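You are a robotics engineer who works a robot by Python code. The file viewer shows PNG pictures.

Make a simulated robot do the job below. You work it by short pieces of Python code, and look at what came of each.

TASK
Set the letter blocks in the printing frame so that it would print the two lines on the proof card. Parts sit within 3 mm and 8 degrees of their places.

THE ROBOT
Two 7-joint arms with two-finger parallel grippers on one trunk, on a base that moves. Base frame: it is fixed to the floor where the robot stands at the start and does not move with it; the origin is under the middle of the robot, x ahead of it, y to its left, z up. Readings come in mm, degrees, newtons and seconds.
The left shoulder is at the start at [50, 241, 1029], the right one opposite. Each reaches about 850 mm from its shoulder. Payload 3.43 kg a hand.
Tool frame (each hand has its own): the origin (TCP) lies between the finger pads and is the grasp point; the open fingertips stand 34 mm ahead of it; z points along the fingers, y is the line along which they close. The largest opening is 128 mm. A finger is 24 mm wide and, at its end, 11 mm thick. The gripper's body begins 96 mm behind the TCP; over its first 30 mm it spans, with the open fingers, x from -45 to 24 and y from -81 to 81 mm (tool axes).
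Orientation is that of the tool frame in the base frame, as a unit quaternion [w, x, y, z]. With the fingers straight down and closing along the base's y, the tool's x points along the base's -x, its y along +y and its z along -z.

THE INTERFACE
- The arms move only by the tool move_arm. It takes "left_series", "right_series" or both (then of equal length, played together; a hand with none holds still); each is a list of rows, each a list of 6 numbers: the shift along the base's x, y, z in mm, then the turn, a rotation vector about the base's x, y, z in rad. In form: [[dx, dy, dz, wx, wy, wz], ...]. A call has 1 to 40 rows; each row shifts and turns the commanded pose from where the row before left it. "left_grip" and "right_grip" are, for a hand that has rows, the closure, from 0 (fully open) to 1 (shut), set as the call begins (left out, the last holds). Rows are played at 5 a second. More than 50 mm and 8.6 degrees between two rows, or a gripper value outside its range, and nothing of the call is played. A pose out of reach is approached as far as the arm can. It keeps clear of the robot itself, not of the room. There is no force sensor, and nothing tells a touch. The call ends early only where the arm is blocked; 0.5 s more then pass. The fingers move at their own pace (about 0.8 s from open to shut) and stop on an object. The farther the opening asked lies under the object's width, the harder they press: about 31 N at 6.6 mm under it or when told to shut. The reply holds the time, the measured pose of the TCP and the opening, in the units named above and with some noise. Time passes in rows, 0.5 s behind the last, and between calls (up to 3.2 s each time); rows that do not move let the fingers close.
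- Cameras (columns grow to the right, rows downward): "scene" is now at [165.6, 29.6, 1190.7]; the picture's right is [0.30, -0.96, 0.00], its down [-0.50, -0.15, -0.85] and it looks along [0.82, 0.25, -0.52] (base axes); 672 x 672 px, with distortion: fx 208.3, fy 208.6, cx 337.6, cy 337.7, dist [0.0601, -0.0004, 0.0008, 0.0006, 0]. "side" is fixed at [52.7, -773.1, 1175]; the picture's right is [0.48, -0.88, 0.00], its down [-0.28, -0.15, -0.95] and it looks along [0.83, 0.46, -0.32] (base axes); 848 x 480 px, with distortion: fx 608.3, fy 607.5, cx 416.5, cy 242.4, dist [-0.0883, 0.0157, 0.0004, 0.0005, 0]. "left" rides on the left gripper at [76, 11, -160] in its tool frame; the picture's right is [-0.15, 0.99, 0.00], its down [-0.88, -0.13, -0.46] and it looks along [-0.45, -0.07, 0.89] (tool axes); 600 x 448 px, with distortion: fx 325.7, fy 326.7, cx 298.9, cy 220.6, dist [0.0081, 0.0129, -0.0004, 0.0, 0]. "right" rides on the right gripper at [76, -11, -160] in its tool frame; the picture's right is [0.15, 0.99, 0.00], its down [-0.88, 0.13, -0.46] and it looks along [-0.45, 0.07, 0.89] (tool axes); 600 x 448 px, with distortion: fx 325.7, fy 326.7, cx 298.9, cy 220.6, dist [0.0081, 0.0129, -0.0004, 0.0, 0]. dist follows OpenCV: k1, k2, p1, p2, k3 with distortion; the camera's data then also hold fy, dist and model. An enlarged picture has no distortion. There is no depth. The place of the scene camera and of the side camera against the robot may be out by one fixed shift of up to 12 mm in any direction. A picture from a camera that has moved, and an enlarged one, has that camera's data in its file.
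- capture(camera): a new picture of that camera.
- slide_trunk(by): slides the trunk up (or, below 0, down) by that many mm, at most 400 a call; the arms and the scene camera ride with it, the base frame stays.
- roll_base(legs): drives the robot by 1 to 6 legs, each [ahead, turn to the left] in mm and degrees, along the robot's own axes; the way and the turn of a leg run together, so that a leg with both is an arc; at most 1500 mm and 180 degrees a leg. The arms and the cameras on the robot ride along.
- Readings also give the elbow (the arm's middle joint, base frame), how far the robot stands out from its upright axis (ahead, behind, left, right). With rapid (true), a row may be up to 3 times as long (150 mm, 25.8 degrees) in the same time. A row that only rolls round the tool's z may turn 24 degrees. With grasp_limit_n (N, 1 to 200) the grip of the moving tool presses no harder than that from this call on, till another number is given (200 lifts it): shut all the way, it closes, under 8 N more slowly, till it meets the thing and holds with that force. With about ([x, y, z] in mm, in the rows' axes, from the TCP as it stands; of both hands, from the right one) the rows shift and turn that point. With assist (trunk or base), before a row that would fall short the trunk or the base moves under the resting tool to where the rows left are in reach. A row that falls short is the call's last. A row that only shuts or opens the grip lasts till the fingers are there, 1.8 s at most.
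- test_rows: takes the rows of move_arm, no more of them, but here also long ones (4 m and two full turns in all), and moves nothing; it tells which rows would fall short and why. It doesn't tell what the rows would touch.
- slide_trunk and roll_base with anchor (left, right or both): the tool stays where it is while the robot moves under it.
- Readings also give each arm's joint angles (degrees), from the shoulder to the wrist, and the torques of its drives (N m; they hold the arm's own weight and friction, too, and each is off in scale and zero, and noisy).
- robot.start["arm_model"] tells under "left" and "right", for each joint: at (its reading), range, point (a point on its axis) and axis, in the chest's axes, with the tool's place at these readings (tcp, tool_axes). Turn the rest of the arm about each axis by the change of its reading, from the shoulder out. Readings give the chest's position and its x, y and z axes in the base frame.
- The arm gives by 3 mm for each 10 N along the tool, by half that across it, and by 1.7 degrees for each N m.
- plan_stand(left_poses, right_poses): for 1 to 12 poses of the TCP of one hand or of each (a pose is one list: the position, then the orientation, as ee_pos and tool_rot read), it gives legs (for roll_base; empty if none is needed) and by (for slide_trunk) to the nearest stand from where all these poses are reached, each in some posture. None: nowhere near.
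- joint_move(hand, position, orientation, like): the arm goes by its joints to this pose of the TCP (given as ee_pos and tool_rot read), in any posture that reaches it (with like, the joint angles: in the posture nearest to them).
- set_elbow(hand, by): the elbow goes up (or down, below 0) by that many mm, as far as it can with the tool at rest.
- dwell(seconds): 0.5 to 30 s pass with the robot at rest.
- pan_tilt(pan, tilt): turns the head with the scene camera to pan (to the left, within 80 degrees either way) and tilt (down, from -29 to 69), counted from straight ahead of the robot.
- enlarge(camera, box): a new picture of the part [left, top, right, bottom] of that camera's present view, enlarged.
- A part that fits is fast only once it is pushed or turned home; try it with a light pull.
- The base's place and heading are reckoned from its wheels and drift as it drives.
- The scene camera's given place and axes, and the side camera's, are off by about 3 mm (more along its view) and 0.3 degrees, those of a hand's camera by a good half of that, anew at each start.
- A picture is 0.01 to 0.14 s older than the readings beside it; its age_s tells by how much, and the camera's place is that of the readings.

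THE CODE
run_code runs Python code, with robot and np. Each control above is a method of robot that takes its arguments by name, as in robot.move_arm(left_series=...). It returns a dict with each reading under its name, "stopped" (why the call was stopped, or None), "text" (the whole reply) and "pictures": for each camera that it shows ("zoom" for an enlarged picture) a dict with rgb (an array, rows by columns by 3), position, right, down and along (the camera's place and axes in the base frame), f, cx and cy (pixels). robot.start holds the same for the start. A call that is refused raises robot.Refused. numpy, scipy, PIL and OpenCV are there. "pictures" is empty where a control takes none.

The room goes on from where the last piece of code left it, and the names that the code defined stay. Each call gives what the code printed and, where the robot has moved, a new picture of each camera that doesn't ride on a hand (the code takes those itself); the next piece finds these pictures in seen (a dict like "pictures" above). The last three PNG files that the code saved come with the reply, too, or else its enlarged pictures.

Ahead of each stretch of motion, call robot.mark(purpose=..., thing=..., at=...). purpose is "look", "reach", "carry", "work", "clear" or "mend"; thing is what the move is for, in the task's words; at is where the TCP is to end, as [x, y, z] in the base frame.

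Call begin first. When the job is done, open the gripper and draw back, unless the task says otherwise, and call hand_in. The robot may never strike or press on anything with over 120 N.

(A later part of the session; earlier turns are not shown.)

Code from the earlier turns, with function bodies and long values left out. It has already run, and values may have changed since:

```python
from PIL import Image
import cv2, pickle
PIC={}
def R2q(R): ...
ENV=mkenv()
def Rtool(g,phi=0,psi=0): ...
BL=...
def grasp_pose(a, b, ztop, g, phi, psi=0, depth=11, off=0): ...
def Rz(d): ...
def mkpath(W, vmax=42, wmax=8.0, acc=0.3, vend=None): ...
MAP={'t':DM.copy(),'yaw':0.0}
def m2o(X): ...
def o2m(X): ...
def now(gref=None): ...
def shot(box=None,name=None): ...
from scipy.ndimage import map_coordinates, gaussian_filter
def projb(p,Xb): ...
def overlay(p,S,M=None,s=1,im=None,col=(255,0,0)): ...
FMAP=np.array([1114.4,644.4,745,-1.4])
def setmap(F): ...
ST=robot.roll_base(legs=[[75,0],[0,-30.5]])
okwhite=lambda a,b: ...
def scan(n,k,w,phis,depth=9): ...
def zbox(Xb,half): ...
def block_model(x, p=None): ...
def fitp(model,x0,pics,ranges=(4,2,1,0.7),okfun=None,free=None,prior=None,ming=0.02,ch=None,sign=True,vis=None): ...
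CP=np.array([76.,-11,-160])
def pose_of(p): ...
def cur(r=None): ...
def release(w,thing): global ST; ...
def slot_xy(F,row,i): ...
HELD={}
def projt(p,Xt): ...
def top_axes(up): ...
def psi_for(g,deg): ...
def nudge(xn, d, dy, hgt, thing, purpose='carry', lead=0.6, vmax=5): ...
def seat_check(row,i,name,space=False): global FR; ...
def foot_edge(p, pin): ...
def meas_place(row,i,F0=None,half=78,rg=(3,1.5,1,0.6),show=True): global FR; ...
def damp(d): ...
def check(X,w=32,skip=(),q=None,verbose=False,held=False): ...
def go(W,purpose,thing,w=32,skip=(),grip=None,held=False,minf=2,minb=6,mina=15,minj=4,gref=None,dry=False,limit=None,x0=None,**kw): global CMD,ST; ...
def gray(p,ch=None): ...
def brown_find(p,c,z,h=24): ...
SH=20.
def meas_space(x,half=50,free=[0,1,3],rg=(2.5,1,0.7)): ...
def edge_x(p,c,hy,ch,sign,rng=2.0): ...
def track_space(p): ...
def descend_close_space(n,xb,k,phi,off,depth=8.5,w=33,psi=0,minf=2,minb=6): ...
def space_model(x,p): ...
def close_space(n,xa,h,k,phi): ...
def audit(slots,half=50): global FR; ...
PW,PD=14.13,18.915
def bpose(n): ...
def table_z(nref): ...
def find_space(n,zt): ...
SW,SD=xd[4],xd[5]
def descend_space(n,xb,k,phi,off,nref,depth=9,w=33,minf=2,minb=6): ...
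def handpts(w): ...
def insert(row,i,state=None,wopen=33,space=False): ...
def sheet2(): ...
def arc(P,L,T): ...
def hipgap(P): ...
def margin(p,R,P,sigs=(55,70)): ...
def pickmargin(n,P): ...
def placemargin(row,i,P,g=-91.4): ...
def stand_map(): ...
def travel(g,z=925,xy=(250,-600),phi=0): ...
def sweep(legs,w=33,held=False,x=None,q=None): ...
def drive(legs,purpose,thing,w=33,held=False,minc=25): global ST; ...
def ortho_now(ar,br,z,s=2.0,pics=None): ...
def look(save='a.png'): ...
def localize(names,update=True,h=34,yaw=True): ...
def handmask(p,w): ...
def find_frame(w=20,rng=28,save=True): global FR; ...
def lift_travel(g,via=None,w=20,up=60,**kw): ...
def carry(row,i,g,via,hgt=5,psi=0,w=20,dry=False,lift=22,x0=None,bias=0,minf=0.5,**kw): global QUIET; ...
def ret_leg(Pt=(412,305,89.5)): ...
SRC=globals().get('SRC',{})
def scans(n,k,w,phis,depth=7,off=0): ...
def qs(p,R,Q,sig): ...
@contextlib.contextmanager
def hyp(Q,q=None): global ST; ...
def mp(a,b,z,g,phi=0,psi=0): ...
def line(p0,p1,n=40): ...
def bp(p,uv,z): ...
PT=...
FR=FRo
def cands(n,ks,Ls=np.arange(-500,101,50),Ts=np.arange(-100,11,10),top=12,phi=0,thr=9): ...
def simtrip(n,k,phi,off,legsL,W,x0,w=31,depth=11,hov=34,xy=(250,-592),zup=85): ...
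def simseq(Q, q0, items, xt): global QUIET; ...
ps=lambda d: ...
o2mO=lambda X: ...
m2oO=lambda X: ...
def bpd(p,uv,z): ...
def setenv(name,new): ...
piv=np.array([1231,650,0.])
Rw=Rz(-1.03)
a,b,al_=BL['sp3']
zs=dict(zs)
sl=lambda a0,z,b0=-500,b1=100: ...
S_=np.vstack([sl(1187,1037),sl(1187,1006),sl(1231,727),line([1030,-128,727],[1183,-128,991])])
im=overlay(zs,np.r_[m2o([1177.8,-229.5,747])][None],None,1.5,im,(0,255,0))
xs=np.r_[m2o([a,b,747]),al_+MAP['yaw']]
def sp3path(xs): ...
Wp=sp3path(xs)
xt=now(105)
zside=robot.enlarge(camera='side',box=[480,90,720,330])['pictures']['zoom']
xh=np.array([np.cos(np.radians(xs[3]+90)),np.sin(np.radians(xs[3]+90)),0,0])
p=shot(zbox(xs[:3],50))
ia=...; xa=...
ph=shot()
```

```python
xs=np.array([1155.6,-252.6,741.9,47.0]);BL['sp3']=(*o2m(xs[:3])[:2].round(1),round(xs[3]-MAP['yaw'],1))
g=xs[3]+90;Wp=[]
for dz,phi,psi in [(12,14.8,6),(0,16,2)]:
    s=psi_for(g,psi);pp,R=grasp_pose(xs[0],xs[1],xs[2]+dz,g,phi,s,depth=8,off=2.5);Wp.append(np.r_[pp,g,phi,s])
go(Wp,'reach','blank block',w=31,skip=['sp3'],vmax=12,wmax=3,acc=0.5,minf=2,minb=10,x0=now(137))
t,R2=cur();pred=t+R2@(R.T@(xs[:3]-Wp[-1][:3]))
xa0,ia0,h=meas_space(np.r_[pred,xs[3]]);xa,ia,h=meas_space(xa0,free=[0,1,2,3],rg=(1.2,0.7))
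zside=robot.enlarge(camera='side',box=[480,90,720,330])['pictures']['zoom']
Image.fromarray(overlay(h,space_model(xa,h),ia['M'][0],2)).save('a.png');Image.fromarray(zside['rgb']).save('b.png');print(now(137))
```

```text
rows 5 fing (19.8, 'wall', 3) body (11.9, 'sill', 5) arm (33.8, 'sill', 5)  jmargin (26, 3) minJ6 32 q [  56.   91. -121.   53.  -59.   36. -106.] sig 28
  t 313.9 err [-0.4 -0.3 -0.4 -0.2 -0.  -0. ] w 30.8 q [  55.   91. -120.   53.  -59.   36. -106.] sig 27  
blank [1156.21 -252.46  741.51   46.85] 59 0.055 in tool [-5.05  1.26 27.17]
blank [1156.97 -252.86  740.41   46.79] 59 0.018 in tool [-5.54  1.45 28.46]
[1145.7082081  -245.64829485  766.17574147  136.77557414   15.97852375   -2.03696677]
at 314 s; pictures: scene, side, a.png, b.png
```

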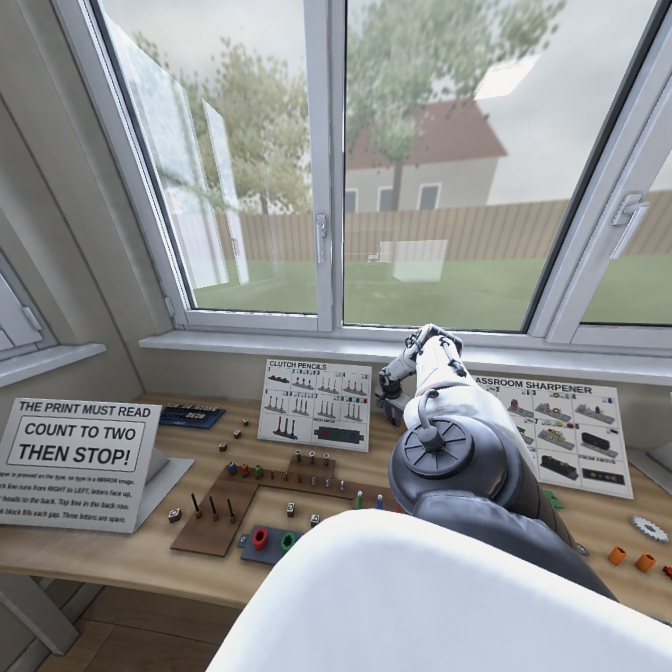

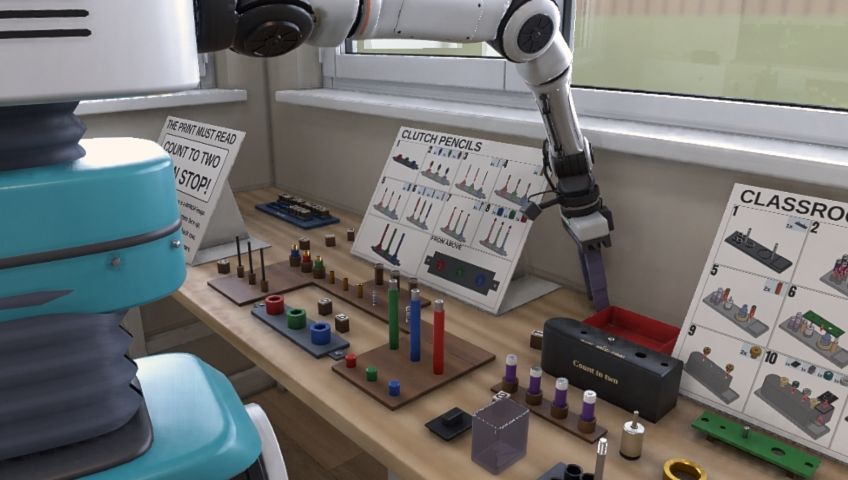

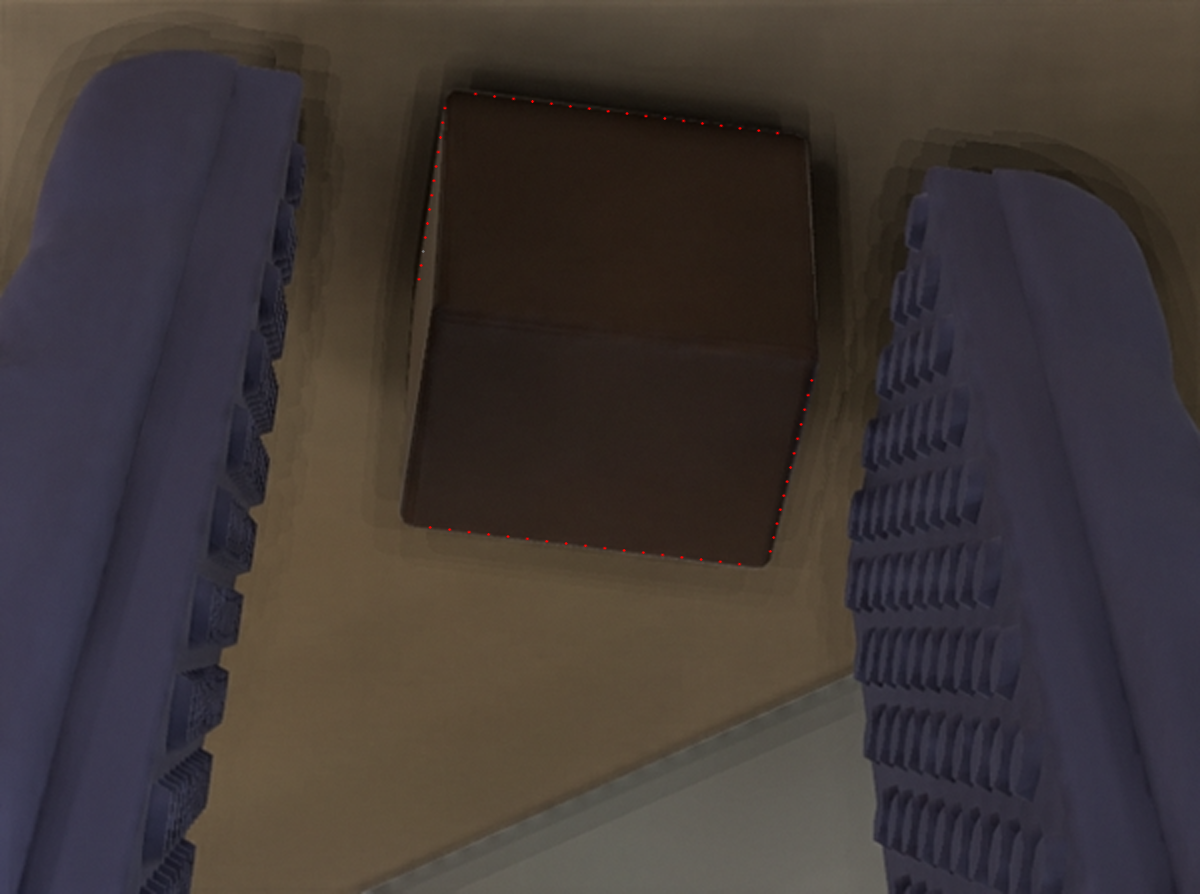

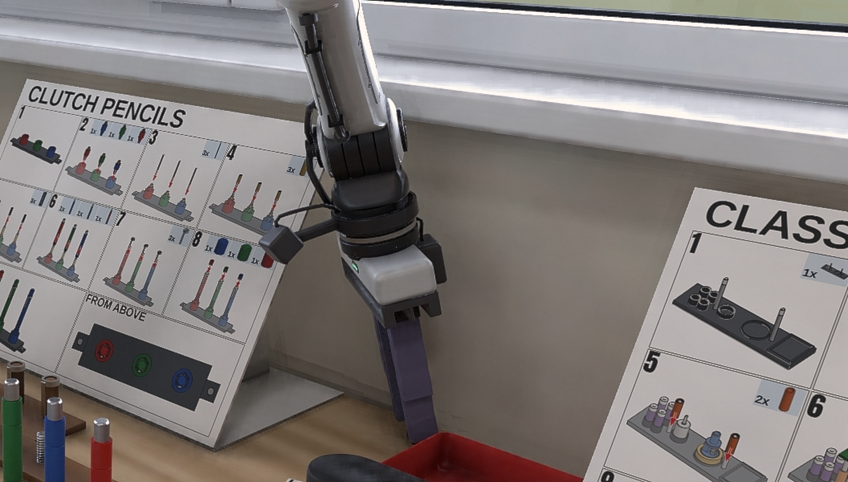

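```python
xm=(xa+xa0)/2;xm[3]=xa[3]
hc=close_space('sp3',xm,h,90,16)
Image.fromarray(np.hstack([h['rgb'][:447],hc['rgb'][:447]])).save('a.png')
x0=now(137);s=lambda d: psi_for(137,d)
def tipmove(x0,d,g,phi,psi):
    R0=Rtool(*x0[3:]);R1=Rtool(g,phi,psi);return np.r_[x0[:3]+34*R0[:,2]+d-34*R1[:,2],g,phi,psi]
W=[tipmove(x0,[-1,-1,8],137,15.3,s(4.5)),tipmove(x0,[-8,-5,30],136,14,s(8)),tipmove(x0,[-72,-3,80],130,12,s(8)),travel(92,xy=(250,-592),phi=6)]
X=go(W,'carry','',w=20,skip=['sp3'],held=True,x0=x0,dry='silent',acc=0.2);o=check(X,20,['sp3'],held=True,verbose=True)
```

```text
closed, width 19.3
held at [-5.34 -0.53 27.83] 0.1 foot (-0.15, 0.21) (-0.1, 0.19)
0 [1146. -246.  766.  137.   16.   -2.] (23.9, 'wall') (12.3, 'sill') (34.1, 'sill') [  55.   91. -120.   53.  -59.   36. -106.] sig 27 0
1 [1145. -247.  768.  137.   16.   -3.] (24.0, 'wall') (13.8, 'sill') (35.7, 'sill') [  55.   92. -120.   54.  -59.   35. -106.] sig 28 0
2 [1143. -249.  776.  137.   15.   -5.] (25.4, 'wall') (17.4, 'pcard') (41.1, 'sill') [  56.   95. -119.   58.  -61.   33. -106.] sig 30 0
3 [1137. -254.  794.  136.   14.   -8.] (23.4, 'tray') (25.8, 'sill') (51.5, 'sill') [  57.  101. -117.   64.  -65.   31. -105.] sig 33 0
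4 [1119. -254.  815.  134.   13.   -8.] (26.5, 'tray') (25.0, 'sill') (70.0, 'sill') [  55.  107. -110.   72.  -72.   34.  -97.] sig 37 0
5 [1090. -253.  835.  132.   13.   -8.] (45.4, 'tray') (29.0, 'sill') (100.8, 'sill') [  51.  113. -105.   83.  -79.   35.  -87.] sig 39 0
6 [1057. -248.  858.  127.   11.   -8.] (68.5, 'tray') (50.2, 'sill') (135.3, 'sill') [  47.  119. -100.   93.  -84.   37.  -76.] sig 40 0
7 [1029. -228.  879.  121.   10.   -7.] (68.5, 'pcard') (67.9, 'sill') (163.1, 'sill') [ 45. 122. -94. 100. -86.  42. -65.] sig 43 0
8 [1007. -198.  895.  115.    9.   -6.] (61.7, 'pcard') (83.6, 'sill') (182.4, 'sill') [ 43. 122. -87. 104. -86.  48. -53.] sig 47 0
9 [ 990. -164.  908.  108.    8.   -4.] (69.5, 'pcard') (97.2, 'sill') (194.7, 'sill') [ 42. 120. -80. 106. -85.  55. -43.] sig 51 0
10 [ 977. -131.  916.  103.    7.   -3.] (81.4, 'pcard') (106.8, 'sill') (201.0, 'sill') [ 41. 117. -74. 106. -84.  61. -35.] sig 55 0
11 [ 970. -105.  920.   98.    7.   -2.] (92.3, 'pcard') (113.2, 'sill') (203.5, 'sill') [ 41. 114. -70. 105. -83.  66. -28.] sig 59 0
12 [965. -86. 923.  95.   6.  -1.] (99.1, 'pcard') (117.3, 'sill') (204.2, 'sill') [ 41. 111. -67. 104. -82.  69. -24.] sig 62 0
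13 [962. -74. 925.  93.   6.  -0.] (102.8, 'pcard') (119.6, 'sill') (204.2, 'sill') [ 41. 110. -65. 103. -82.  71. -21.] sig 64 0
14 [961. -70. 925.  92.   6.   0.] (103.9, 'pcard') (120.4, 'sill') (204.1, 'sill') [ 41. 109. -65. 102. -82.  71. -20.] sig 65 0
rows 14 fing (23.4, 'tray', 3) body (12.3, 'sill', 0) arm (34.1, 'sill', 0) ('held', (26.4, 'tray', 4)) jmargin (25, 2) minJ6 31 q [ 41. 109. -65. 102. -82.  71. -20.] sig 65
at 315 s; pictures: scene, side, a.png
```

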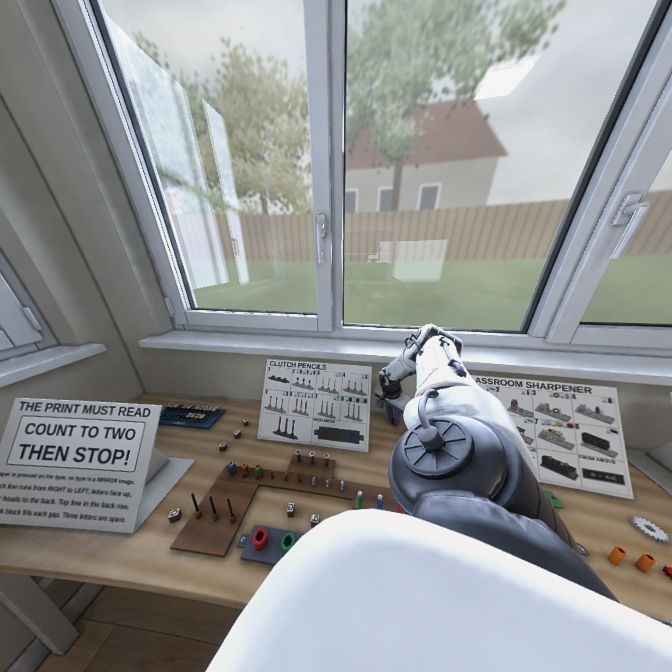

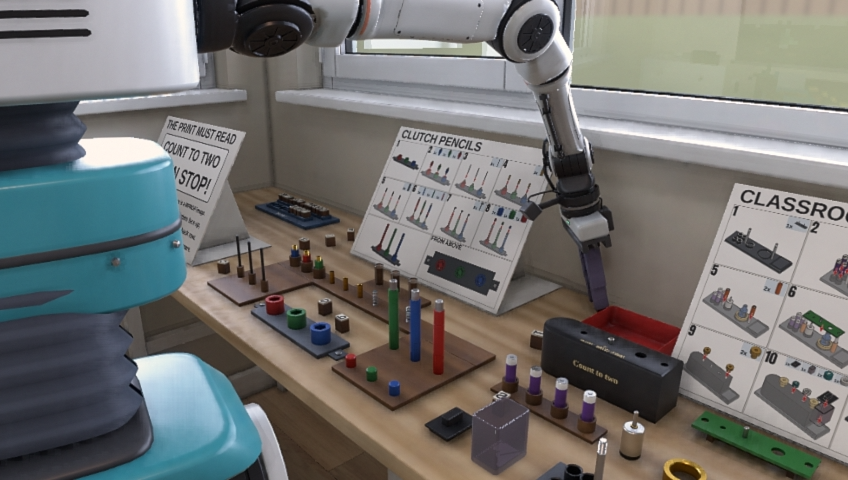

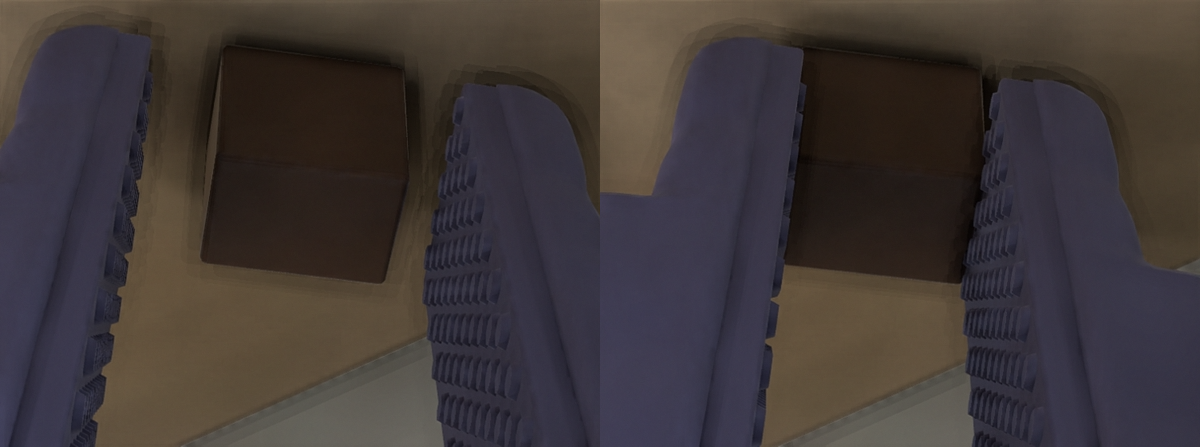

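```python
oS=o;FRo=FR.copy();FR=np.r_[m2o(FMAP[:3]),FMAP[3]+MAP['yaw']]
for Pt in [(412,310,89.5),(412,350,89.5),(412,380,91)]:
    legs=ret_leg(Pt);sweep(legs,20,True,x=X[-1],q=oS[-1]);Q=arc(stand_map(),*legs[0])
    with hyp(Q,oS[-1]):
        xt=np.array(travel(92+legs[0][1],xy=(250,-592),phi=6))
        carry('F',4,FR[3]+90,[list(mp(1052,630,850,93,13))],lift=0,x0=xt,hgt=7,dry=True,bias=1)
FR=FRo
```

```text
leg 490.0 11.7 ends [406. 314.  90.]
sweep [(73.6, 'card'), (43.5, 'card'), (166.8, 'card'), (536.3, 'lsill'), (63, 'hip')] end [406. 314.  89.] hand [1000.  558.  930.]
rows 13 fing (8.5, 'set_F3', 13) body (39.1, 'card', 2) arm (56.5, 'card', 13) ('held', (3.7, 'rowF', 13)) jmargin (26, 4) minJ6 71 q [  51.   60.  -59.   28. -105.   86.  -33.] sig 91
rows 7 fing (26.7, 'set_B6', 7) body (39.1, 'card', 0) arm (70.2, 'card', 7) ('held', (14.3, 'set_F3', 7)) jmargin (27, 6) minJ6 74 q [  50.   65.  -58.   37. -104.   88.  -29.] sig 90
leg 528.0 11.7 ends [410. 351.  90.]
sweep [(77.8, 'card'), (46.4, 'card'), (168.9, 'card'), (498.6, 'lsill'), (58, 'hip')] end [410. 351.  89.] hand [1004.  596.  930.]
rows 13 fing (8.5, 'set_F3', 13) body (42.9, 'card', 2) arm (66.3, 'sill', 11) ('held', (3.7, 'rowF', 13)) jmargin (31, 6) minJ6 71 q [ 42.  71. -61.  46. -96.  82. -26.] sig 79
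rows 7 fing (24.6, 'set_B6', 7) body (42.9, 'card', 0) arm (68.8, 'sill', 7) ('held', (13.2, 'set_F3', 7)) jmargin (31, 6) minJ6 72 q [ 43.  74. -61.  51. -96.  84. -24.] sig 80
leg 558.0 13.2 ends [406. 382.  91.]
sweep [(67.1, 'card'), (39.5, 'card'), (164.0, 'card'), (481.0, 'lsill'), (62, 'hip')] end [406. 382.  91.] hand [994. 641. 930.]
rows 13 fing (8.5, 'set_F3', 13) body (35.7, 'card', 2) arm (65.7, 'sill', 13) ('held', (3.7, 'rowF', 13)) jmargin (37, 6) minJ6 70 q [ 37.  80. -67.  54. -87.  76. -25.] sig 67
rows 7 fing (24.7, 'set_B6', 7) body (35.7, 'card', 0) arm (68.9, 'sill', 7) ('held', (13.3, 'set_F3', 7)) jmargin (37, 6) minJ6 70 q [ 38.  83. -66.  58. -87.  78. -24.] sig 68
at 315 s; pictures: none, as the robot has not moved
```

```python
go(W,'carry','blank block',w=20,skip=['sp3'],held=True,x0=x0,acc=0.2,minb=10)
drive([[528,11.5]],'carry','blank block',w=20,held=True)
find_frame();FR[2]=740.5;setmap(FR)
pb=shot(zbox(cur()[0]+cur()[1]@HELD['p'],50));pin,q_=track_space(pb);print(pin,q_,foot_edge(pb,pin),ST['right_gripper_width']);Image.fromarray(pb['rgb']).save('b.png')
```

```text
rows 14 fing (23.4, 'tray', 3) body (12.3, 'sill', 0) arm (34.1, 'sill', 0) ('held', (26.4, 'tray', 4)) jmargin (25, 2) minJ6 31 q [ 41. 109. -65. 102. -82.  71. -20.] sig 65
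  t 317.8 err [-0.2  1.8 -2.2  0.3  0.2 -0. ] w 19.3 q [ 44. 108. -66. 102. -83.  73. -20.] sig 67  
sweep [(77.0, 'pcard'), (45.5, 'card'), (169.4, 'card'), (496.9, 'lsill'), (57, 'hip')] end [411. 351.  89.] hand [1006.  595.  927.]
drove t 321.0 None [] stand [408.9 334.2  89.2]
coarse -2.0 -20.0 blue px 12288 frame [1107.91  604.94  740.74   -2.88] vs odometry [ -0.1 -19.9   0.4  -0.2] 93 0.039
stand [409.7 351.3  89.4]
[-5.19883382 -0.53       27.78558991] 0.1 (-0.2, 0.56) 19.3
at 321 s; pictures: scene, side, a.png, b.png
```

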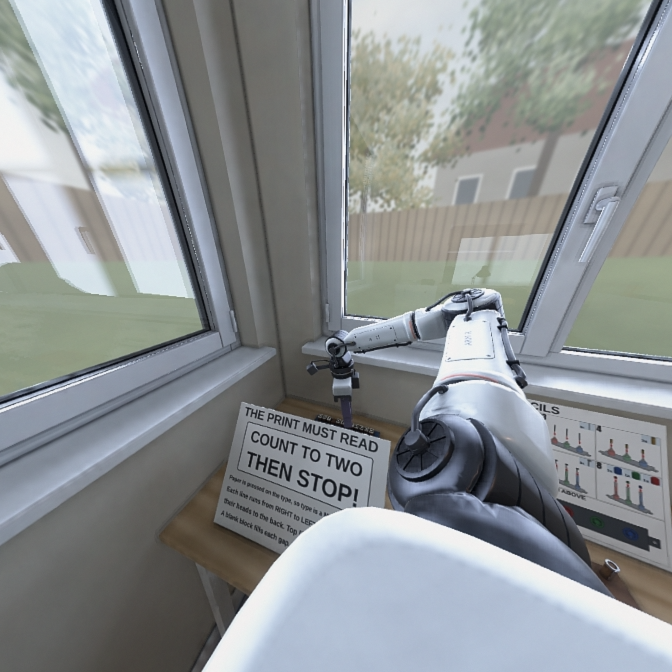

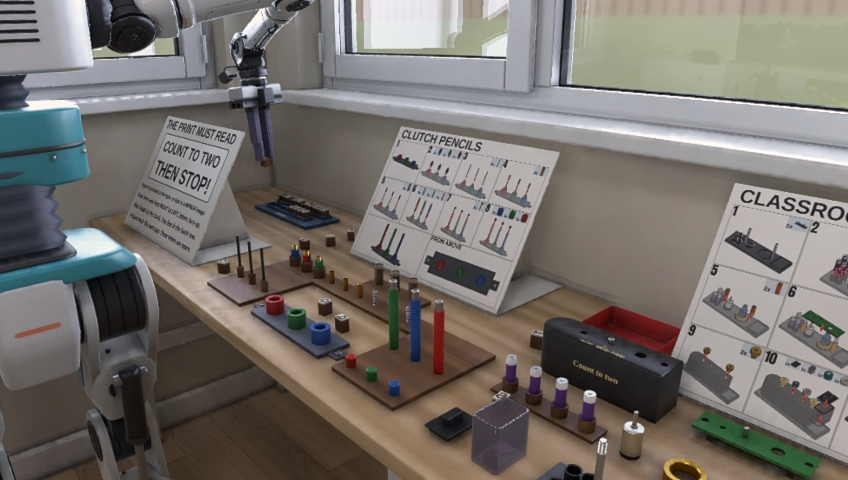

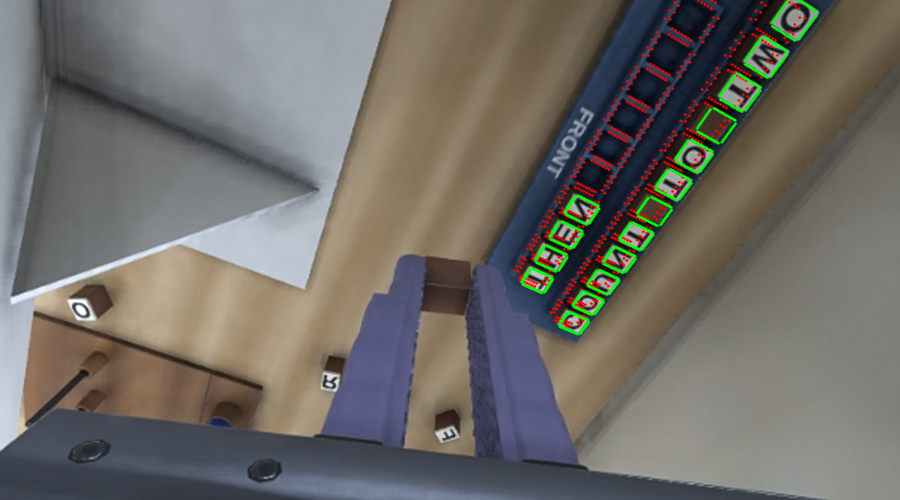

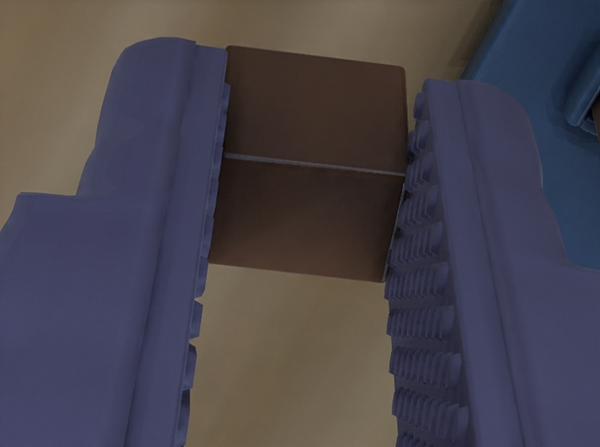

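```python
up=HELD['up']; ex,ey=top_axes(up); print(up,ex,ey,CP)
for pt in ([-5.05,-0.53,27.17],[-5.2,-0.53,27.8],[-5.5,-0.53,28.46]):
    pt=np.array(pt);print(pt,'far',edge_x(pb,pt-7.45*ex,6.5,'red',1),'foot',foot_edge(pb,pt))
im=cv2.resize(pb['rgb'],None,fx=2,fy=2,interpolation=cv2.INTER_CUBIC);pt=np.array([-5.2,-0.53,27.8])
C=[pt+sx*7.45*ex+sy*10*ey-hh*up for sx in(-1,1) for sy in(-1,1) for hh in(0,20)]
for uv in projt(pb,np.array(C)): cv2.circle(im,tuple(int((v*2+.5)*16) for v in uv),24,(255,0,0),-1,cv2.LINE_AA,4)
Image.fromarray(im[:640,300:950]).resize((1300,1280),Image.BICUBIC).save('a.png')
```

```text
[-0.27613062  0.         -0.96112012] [ 0.96112012  0.         -0.27613062] [0. 1. 0.] [  76.  -11. -160.]
[-5.05 -0.53 27.17] far (0.5500000000000025, 0.06945525109767914) foot (-0.15, 0.56)
[-5.2  -0.53 27.8 ] far (0.40000000000000213, 0.06947702169418335) foot (-0.2, 0.56)
[-5.5  -0.53 28.46] far (0.40000000000000213, 0.06926946341991425) foot (-0.1, 0.56)
at 321 s; pictures: a.png
```

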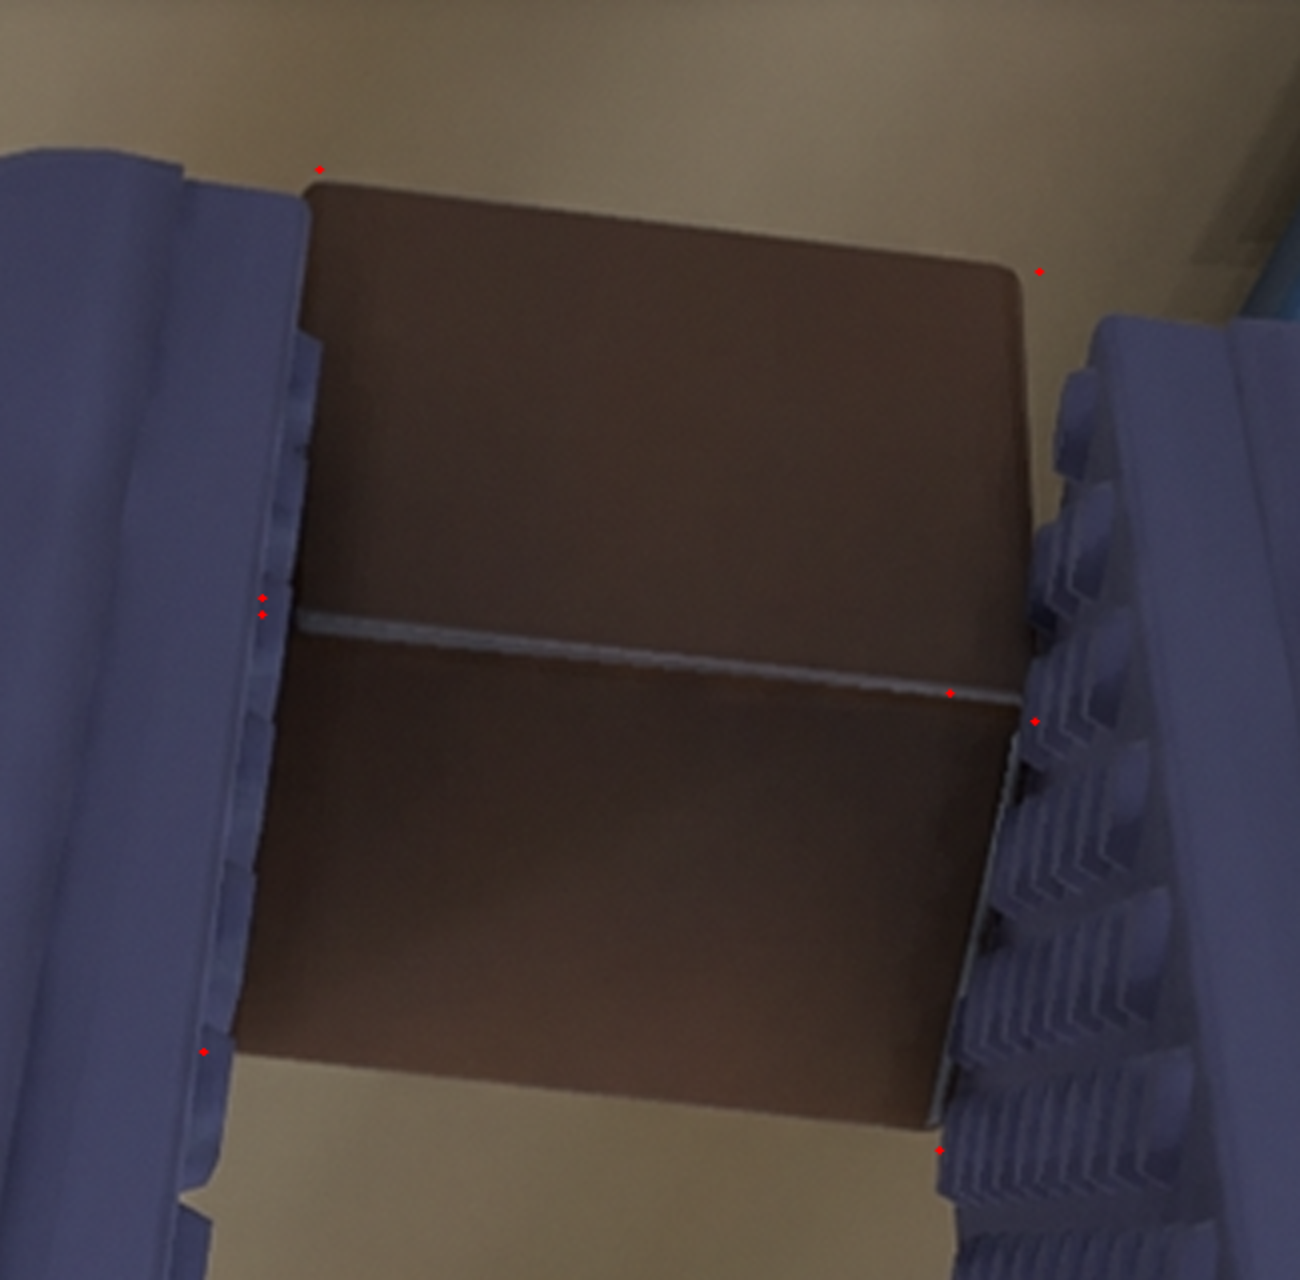

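```python
HELD['up']=Rtool(0,16,-1.8).T@np.array([0,0,1.]);print(HELD['up'],top_axes(HELD['up']));HELD['p']=np.array([-5.2,-0.53,27.8])
HELD['fe0']=-0.2
carry('F',4,FR[3]+90,[list(mp(1052,630,850,93,13,-1))],psi=-1.8,lift=0,x0=now(103),hgt=7,bias=1)
st=meas_place('F',4)
```

```text
[-0.27563736  0.03019396 -0.96078737] (array([ 0.96122563,  0.        , -0.27576309]), array([0., 1., 0.]))
rows 12 fing (8.2, 'set_F3', 12) body (44.0, 'card', 1) arm (73.6, 'sill', 10) ('held', (3.4, 'rowF', 12)) jmargin (33, 6) minJ6 73 q [ 43.  73. -65.  50. -95.  80. -24.] sig 77
  t 324.2 err [ 0.8 -0.4  0.1  0.3 -0.  -0.1] w 19.3 q [ 43.  73. -64.  50. -96.  81. -24.] sig 77  
frame [1108.38  605.81  740.04   -2.78] 133 0.044 | hand [-5.15 -0.53 27.79] slip [ 0.05  0.   -0.01] 0.1 foot (-0.1, 0.45) | OFF [ 0.46 -0.1   7.54] yaw 0.16 tilt [15.99 -1.94]
at 324 s; pictures: scene, side, a.png
```

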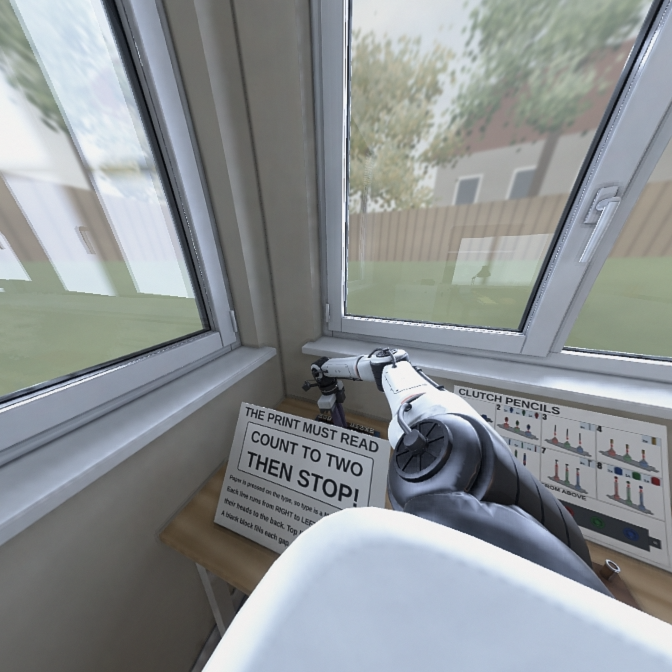

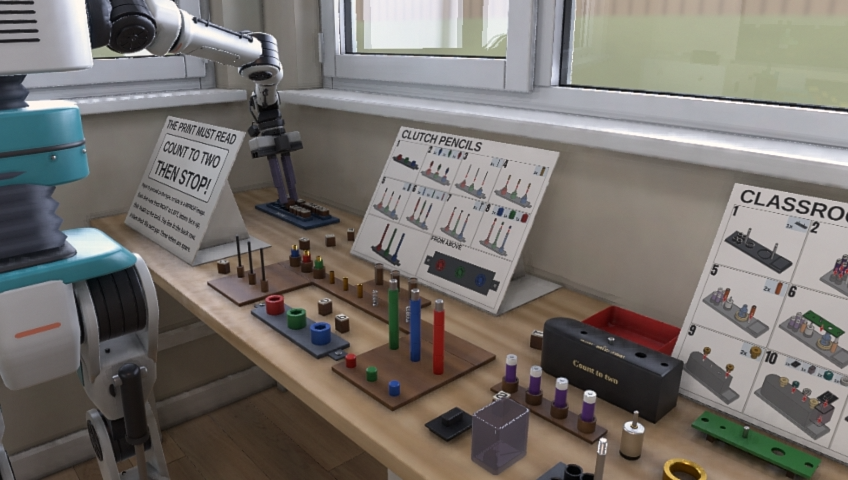

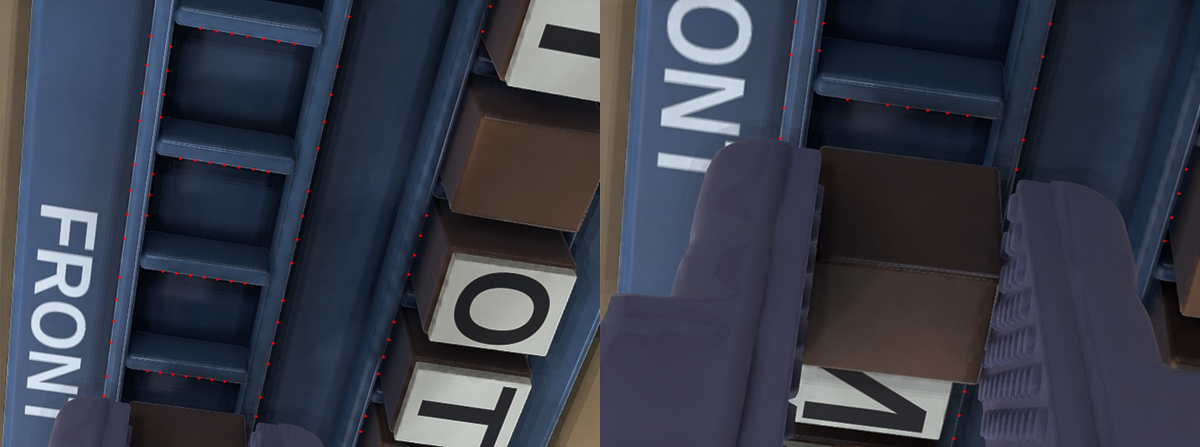

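```python
src=SRC['insert'].replace("0,-8.0,th","0,SEAT,th").replace("d[2]<-6.5","d[2]<SEAT+1.5");SRC['insert']=src;exec(src)
SEAT=-6.8
try: r=insert('F',4,st,wopen=31,space=True)
finally: SEAT=-8.0
print(r)
```

```text
frame [1107.33  605.96  740.83   -2.86] 121 0.04 | hand [-5.2  -0.53 27.8 ] slip [-0.05  0.    0.01] 0.1 foot (-0.05, 0.46) | OFF [ 0.74 -0.32  2.05] yaw 0.15 tilt [16.04 -1.86]
frame [1109.67  605.6   740.29   -2.85] 109 0.039 | hand [-5.44 -0.53 27.87] slip [-0.24  0.    0.07] 0.1 foot (0.25, 0.52) | OFF [ 0.76 -0.38  1.18] yaw 0.17 tilt [16.07 -1.93]
frame [1106.96  605.26  741.66   -2.92] 120 0.047 | hand [-5.3  -0.53 27.83] slip [ 0.14  0.   -0.04] 0.1 foot (0.1, 0.49) | OFF [-0.34 -0.6   1.07] yaw 0.23 tilt [16.08 -1.79]
frame [1107.23  605.79  740.43   -2.91] 97 0.041 | hand [-6.4  -0.53 28.14] slip [-1.11  0.    0.32] 0.1 foot (1.2, 0.69) | OFF [ 0.09 -1.88 -2.42] yaw 0.18 tilt [16.01 -1.85]
NOT IN
False
at 327 s; pictures: scene, side, a.png
```

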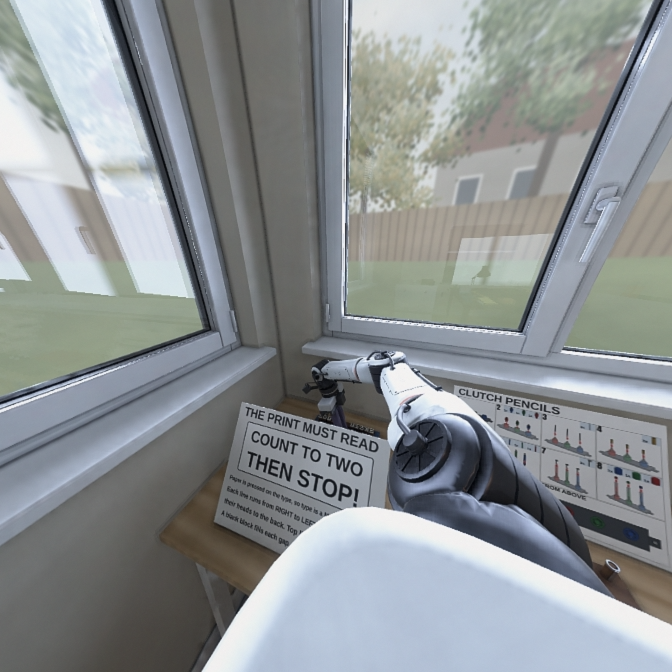

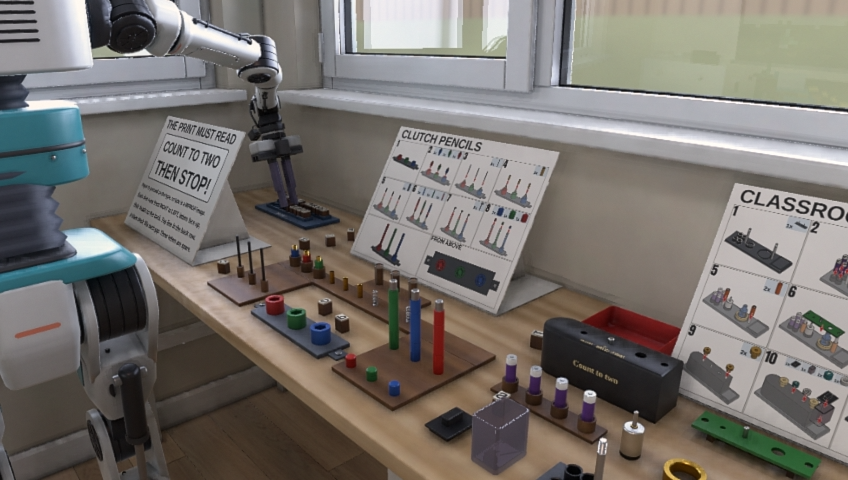

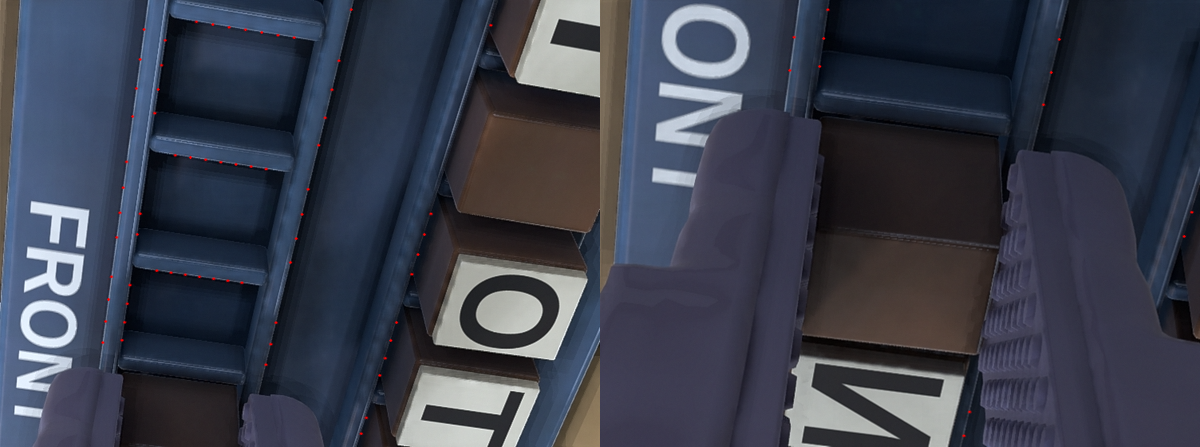

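```python
HELD['p']=np.array([-5.2,-0.53,27.8]);HELD['fc']=0.1
track_space0=track_space
def near_edge(p):
    up=HELD['up'];ex,ey=top_axes(up);o=np.arange(-3,3.01,0.05);g_=gaussian_filter(p['rgb'].astype(np.float32).sum(2),0.7);V=[]
    for y in np.linspace(-6,6,41):
        uv=projt(p,HELD['p']+7.45*ex+y*ey+o[:,None]*ex);V.append(map_coordinates(g_,[uv[:,1],uv[:,0]],order=1))
    V=np.mean(V,0);D=V[:-6]-V[6:];return float(o[3:-3][D.argmin()]),float(o[3:-3][D.argmax()])
print(near_edge(pb))
def track_space(p):
    print('near edge',near_edge(p));return HELD['p'].copy(),0.1
d,dy,xn,inf=meas_place('F',4)
```

```text
(0.09999999999998899, 0.5999999999999872)
near edge (0.1499999999999888, 0.5499999999999874)
frame [1107.24  605.8   740.44   -2.91] 99 0.04 | hand [-5.2  -0.53 27.8 ] slip [0. 0. 0.] 0.1 foot (-0.05, 0.65) | OFF [ 0.07 -0.84 -2.44] yaw 0.17 tilt [16.01 -1.85]
at 327 s; pictures: a.png
```

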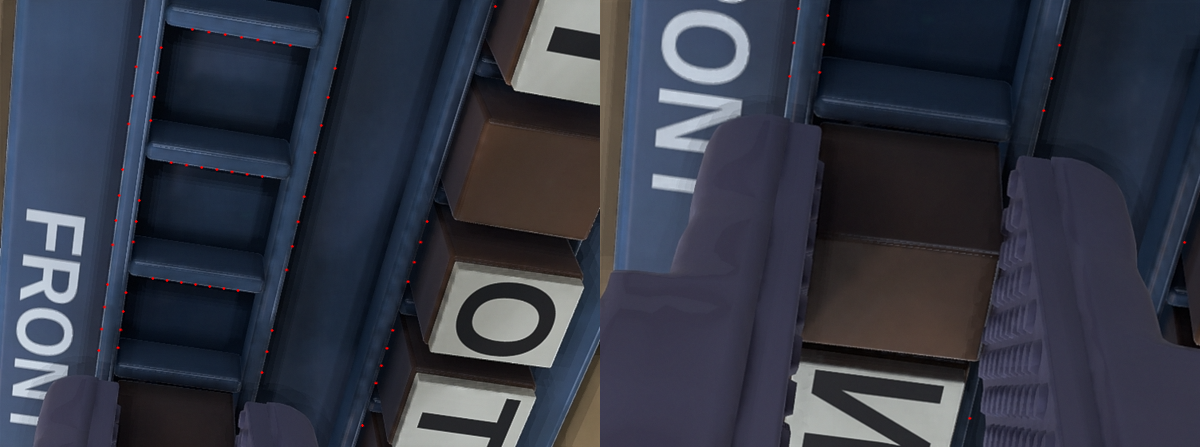

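```python
nudge(xn,d*[0.4,0.6,1],0,-6.8,'blank block',lead=0.5,vmax=3)
d,dy,xn,inf=meas_place('F',4)
assert d[2]<-5.3
release(31,'blank block')
pb2=seat_check('F',4,'sp3',True);setmap(FR);track_space=track_space0
s_=slot_xy(FR,'F',4);im=overlay(pb2,space_model(np.r_[s_+[0,0,12],FR[3]],pb2),None,2);Image.fromarray(im).save('a.png')
```

```text
near edge (0.1499999999999888, 0.5499999999999874)
frame [1107.48  606.17  739.34   -2.87] 97 0.044 | hand [-5.2  -0.53 27.8 ] slip [0. 0. 0.] 0.1 foot (-1.4, 0.38) | OFF [ 0.32 -0.14 -6.87] yaw 0.1 tilt [16.08 -1.85]
opened 31.1
at 329 s; pictures: scene, side, a.png
```

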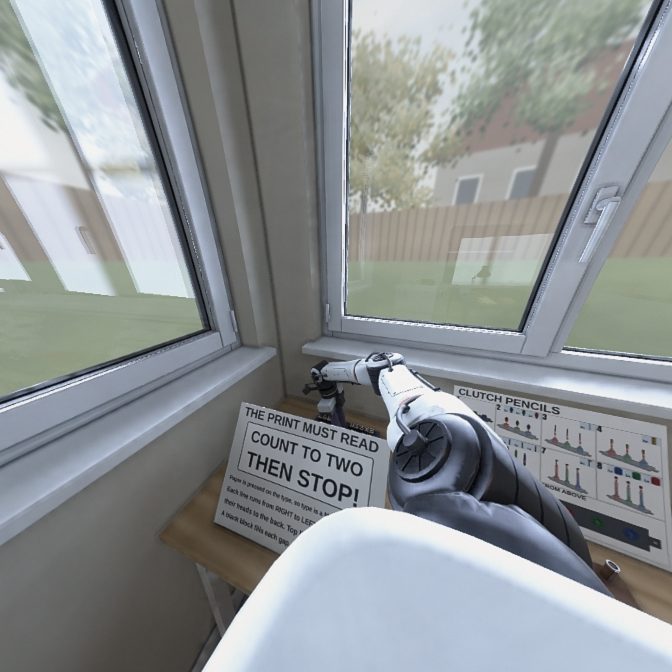

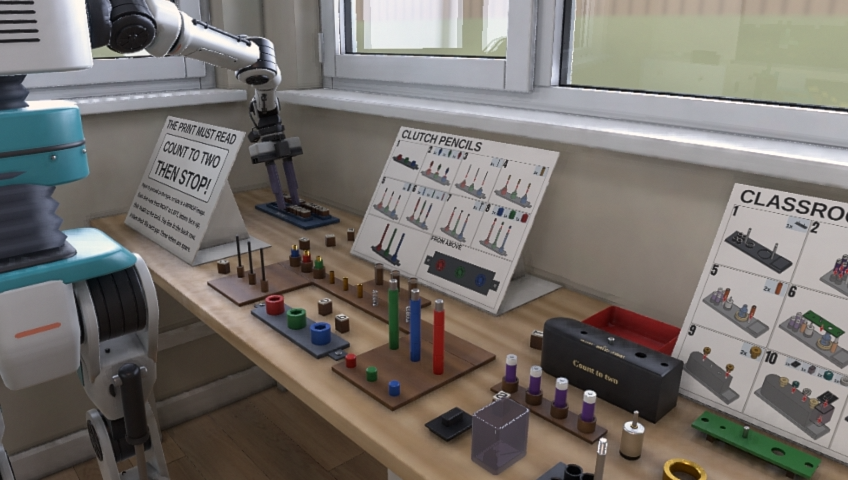

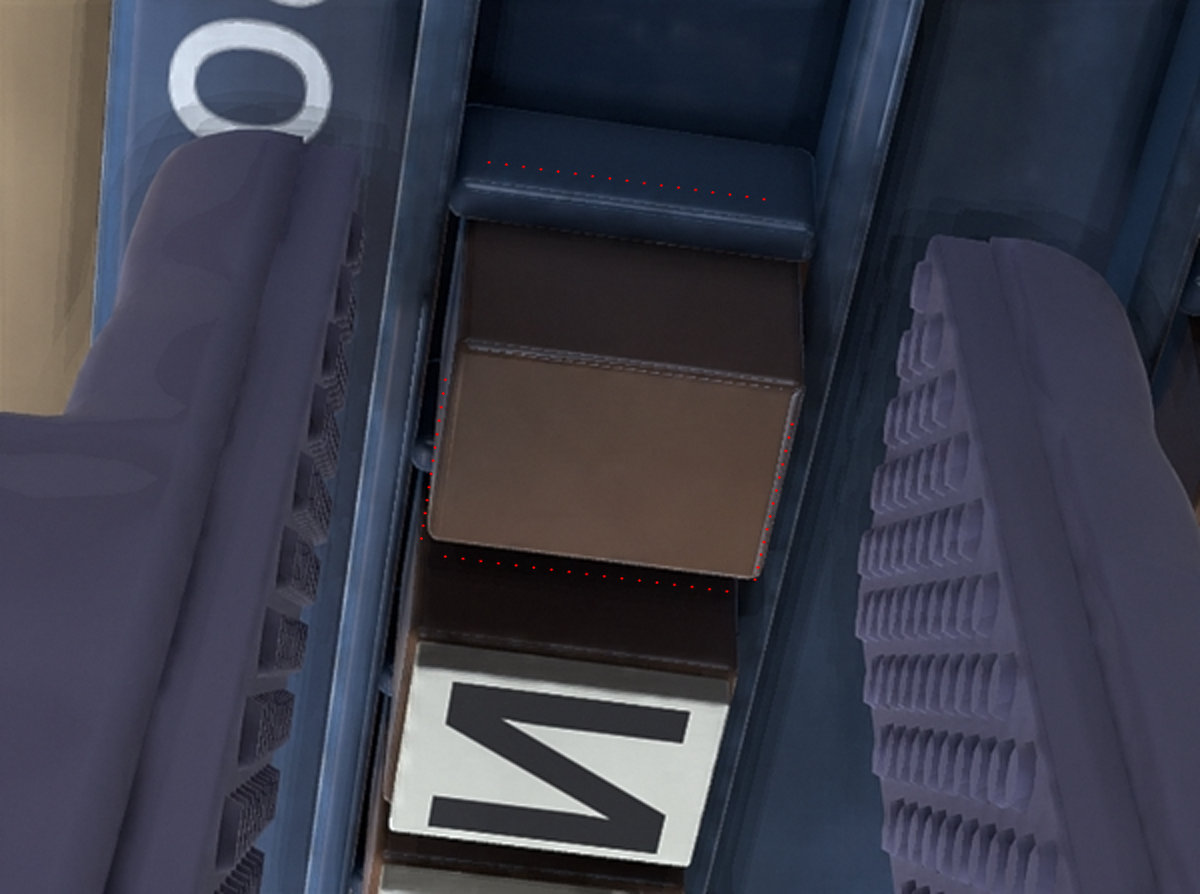

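```python
HELD.clear()
def rect(p,xa,s=24):
    u,v=np.meshgrid(np.arange(9.5*s,-9.5*s,-1)/s,np.arange(7.2*s,-7.2*s,-1)/s,indexing='ij')
    P=np.stack([u.ravel(),v.ravel(),0*u.ravel()],1)@Rz(xa[3]).T+xa[:3];uv=projb(p,P)
    return np.stack([map_coordinates(p['rgb'][...,k].astype(float),[uv[:,1],uv[:,0]],order=1) for k in range(3)],1).reshape(*u.shape,3).astype(np.uint8)
pS=PIC['S1'];x_=np.r_[np.array([816.8+0.5,-308.1-0.2,750.5])@Rz(-1.25).T+[-7.9,12.6,-4.1],5.8-1.25]
xa,ia=fitp(block_model,[*x_,PW,PD,PT],[pS],ranges=(2,1,0.7),okfun=okwhite,free=[0,1,3]);print(xa.round(1),ia['n'],ia['med'])
r_=rect(pS,xa);Image.fromarray(np.hstack([r_,r_[::-1,::-1]])).save('a.png')
m=r_.mean(2)<90;m[:20]=0;m[-20:]=0;m[:,:8]=0;m[:,-8:]=0;ys,xs_=np.nonzero(m);ym=(ys.min()+ys.max())//2
for nm,sel in (('upper(+a)',ys<ym-20),('lower',ys>ym+20)): print(nm,'width',(xs_[sel].max()-xs_[sel].min())/24,'area',sel.sum()/576)
scan('S',90,31,[0]);scan('S',-90,31,[0])
cands('S',(90,-90),top=14)
```

```text
[ 802.5 -313.6  746.4    4.3   14.1   18.9    2. ] 60 0.036
upper(+a) width 11.125 area 36.045138888888886
lower width 12.125 area 37.76215277777778
S 96 0 [((5.8, 'batt1'), (80.1, 'clearbox')), ((10.6, 'batt1'), (100.4, 'pen2')), ((21.8, 'batt1'), (120.0, 'pen2'))]
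S -84 0 [((6.9, 'batt0'), (69.0, 'pen2')), ((11.3, 'batt1'), (86.7, 'pen2')), ((22.1, 'batt1'), (109.9, 'pen2'))]
(300, -50, -50, [390.0, 306.0, 40.0], [11, 11])
(350, -100, -50, [369.0, 263.0, 40.0], [14, 14])
(400, -150, -50, [348.0, 219.0, 40.0], [15, 15])
(400, -100, -60, [362.0, 268.0, 30.0], [11, 11])
(400, 0, -80, [411.0, 350.0, 10.0], [25, 25])
(450, -250, -40, [325.0, 121.0, 50.0], [11, 11])
(450, -200, -50, [327.0, 175.0, 40.0], [17, 17])
(450, -150, -60, [338.0, 227.0, 30.0], [14, 14])
(450, -100, -70, [356.0, 274.0, 20.0], [17, 17])
(450, -50, -80, [381.0, 315.0, 10.0], [29, 29])
(450, 0, -90, [411.0, 350.0, -0.0], [16, 16])
(450, 50, -80, [441.0, 385.0, 10.0], [18, 18])
(500, -300, -40, [308.0, 75.0, 50.0], [16, 16])
(500, -250, -50, [307.0, 132.0, 40.0], [18, 18])
at 329 s; pictures: a.png
```

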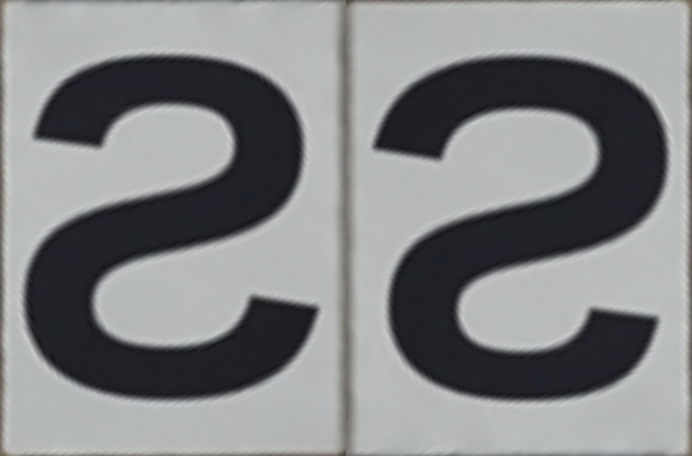

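```python
x0=now(87)
W=[x0+[0,0,24,0,0,0],list(mp(1060,625,845,98,10)),travel(125,xy=(250,-592))]
simtrip('S',90,0,4.6,[[[-200,-50]],[[-280,-50]],[[-340,-48]],[[-250,-58]]],W,x0,w=31,zup=112)
```

```text
rows 10 fing (2.0, 'rowF', 0) body (46.8, 'sill', 3) arm (74.0, 'sill', 2)  jmargin (34, 2) minJ6 61 q [ 39. 113. -67. 104. -77.  62. -46.] sig 60
--- [[-200, -50]]
sweep [(49.8, 'pcard'), (53.0, 'card'), (168.1, 'sill'), (313.2, 'lsill'), (51, 'hip')] end [327. 175.  40.] hand [ 897. -122.  930.]
rows 11 fing (6.6, 'battplate', 11) body (78.0, 'clearbox', 11) arm (289.8, 'sill', 0)  jmargin (23, 2) minJ6 34 q [  59.  110. -122.   82.  -58.   34. -104.] sig 31
--- [[-280, -50]]
sweep [(51.0, 'pen2'), (53.0, 'card'), (170.2, 'sill'), (383.1, 'lsill'), (52, 'hip')] end [294. 105.  40.] hand [ 864. -192.  930.]
rows 9 fing (6.6, 'battplate', 9) body (78.0, 'clearbox', 9) arm (319.0, 'sill', 0)  jmargin (27, 2) minJ6 33 q [  45.  105. -104.   88.  -68.   33.  -86.] sig 35
--- [[-340, -48]]
sweep [(52.3, 'pen2'), (53.0, 'card'), (171.9, 'sill'), (449.2, 'lsill'), (53, 'hip')] end [274.  50.  42.] hand [ 853. -228.  930.]
rows 9 fing (6.6, 'battplate', 9) body (78.0, 'clearbox', 9) arm (319.2, 'ccard', 9)  jmargin (29, 2) minJ6 34 q [ 39. 103. -97.  92. -75.  34. -74.] sig 38
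--- [[-250, -58]]
sweep [(50.6, 'pen2'), (53.0, 'card'), (168.6, 'sill'), (309.9, 'lsill'), (51, 'hip')] end [293. 142.  32.] hand [ 815. -232.  930.]
rows 9 fing (6.6, 'battplate', 9) body (78.0, 'clearbox', 9) arm (322.4, 'ccard', 9)  jmargin (33, 2) minJ6 41 q [ 38.  97. -90.  81. -71.  41. -89.] sig 43
at 329 s; pictures: none, as the robot has not moved
```

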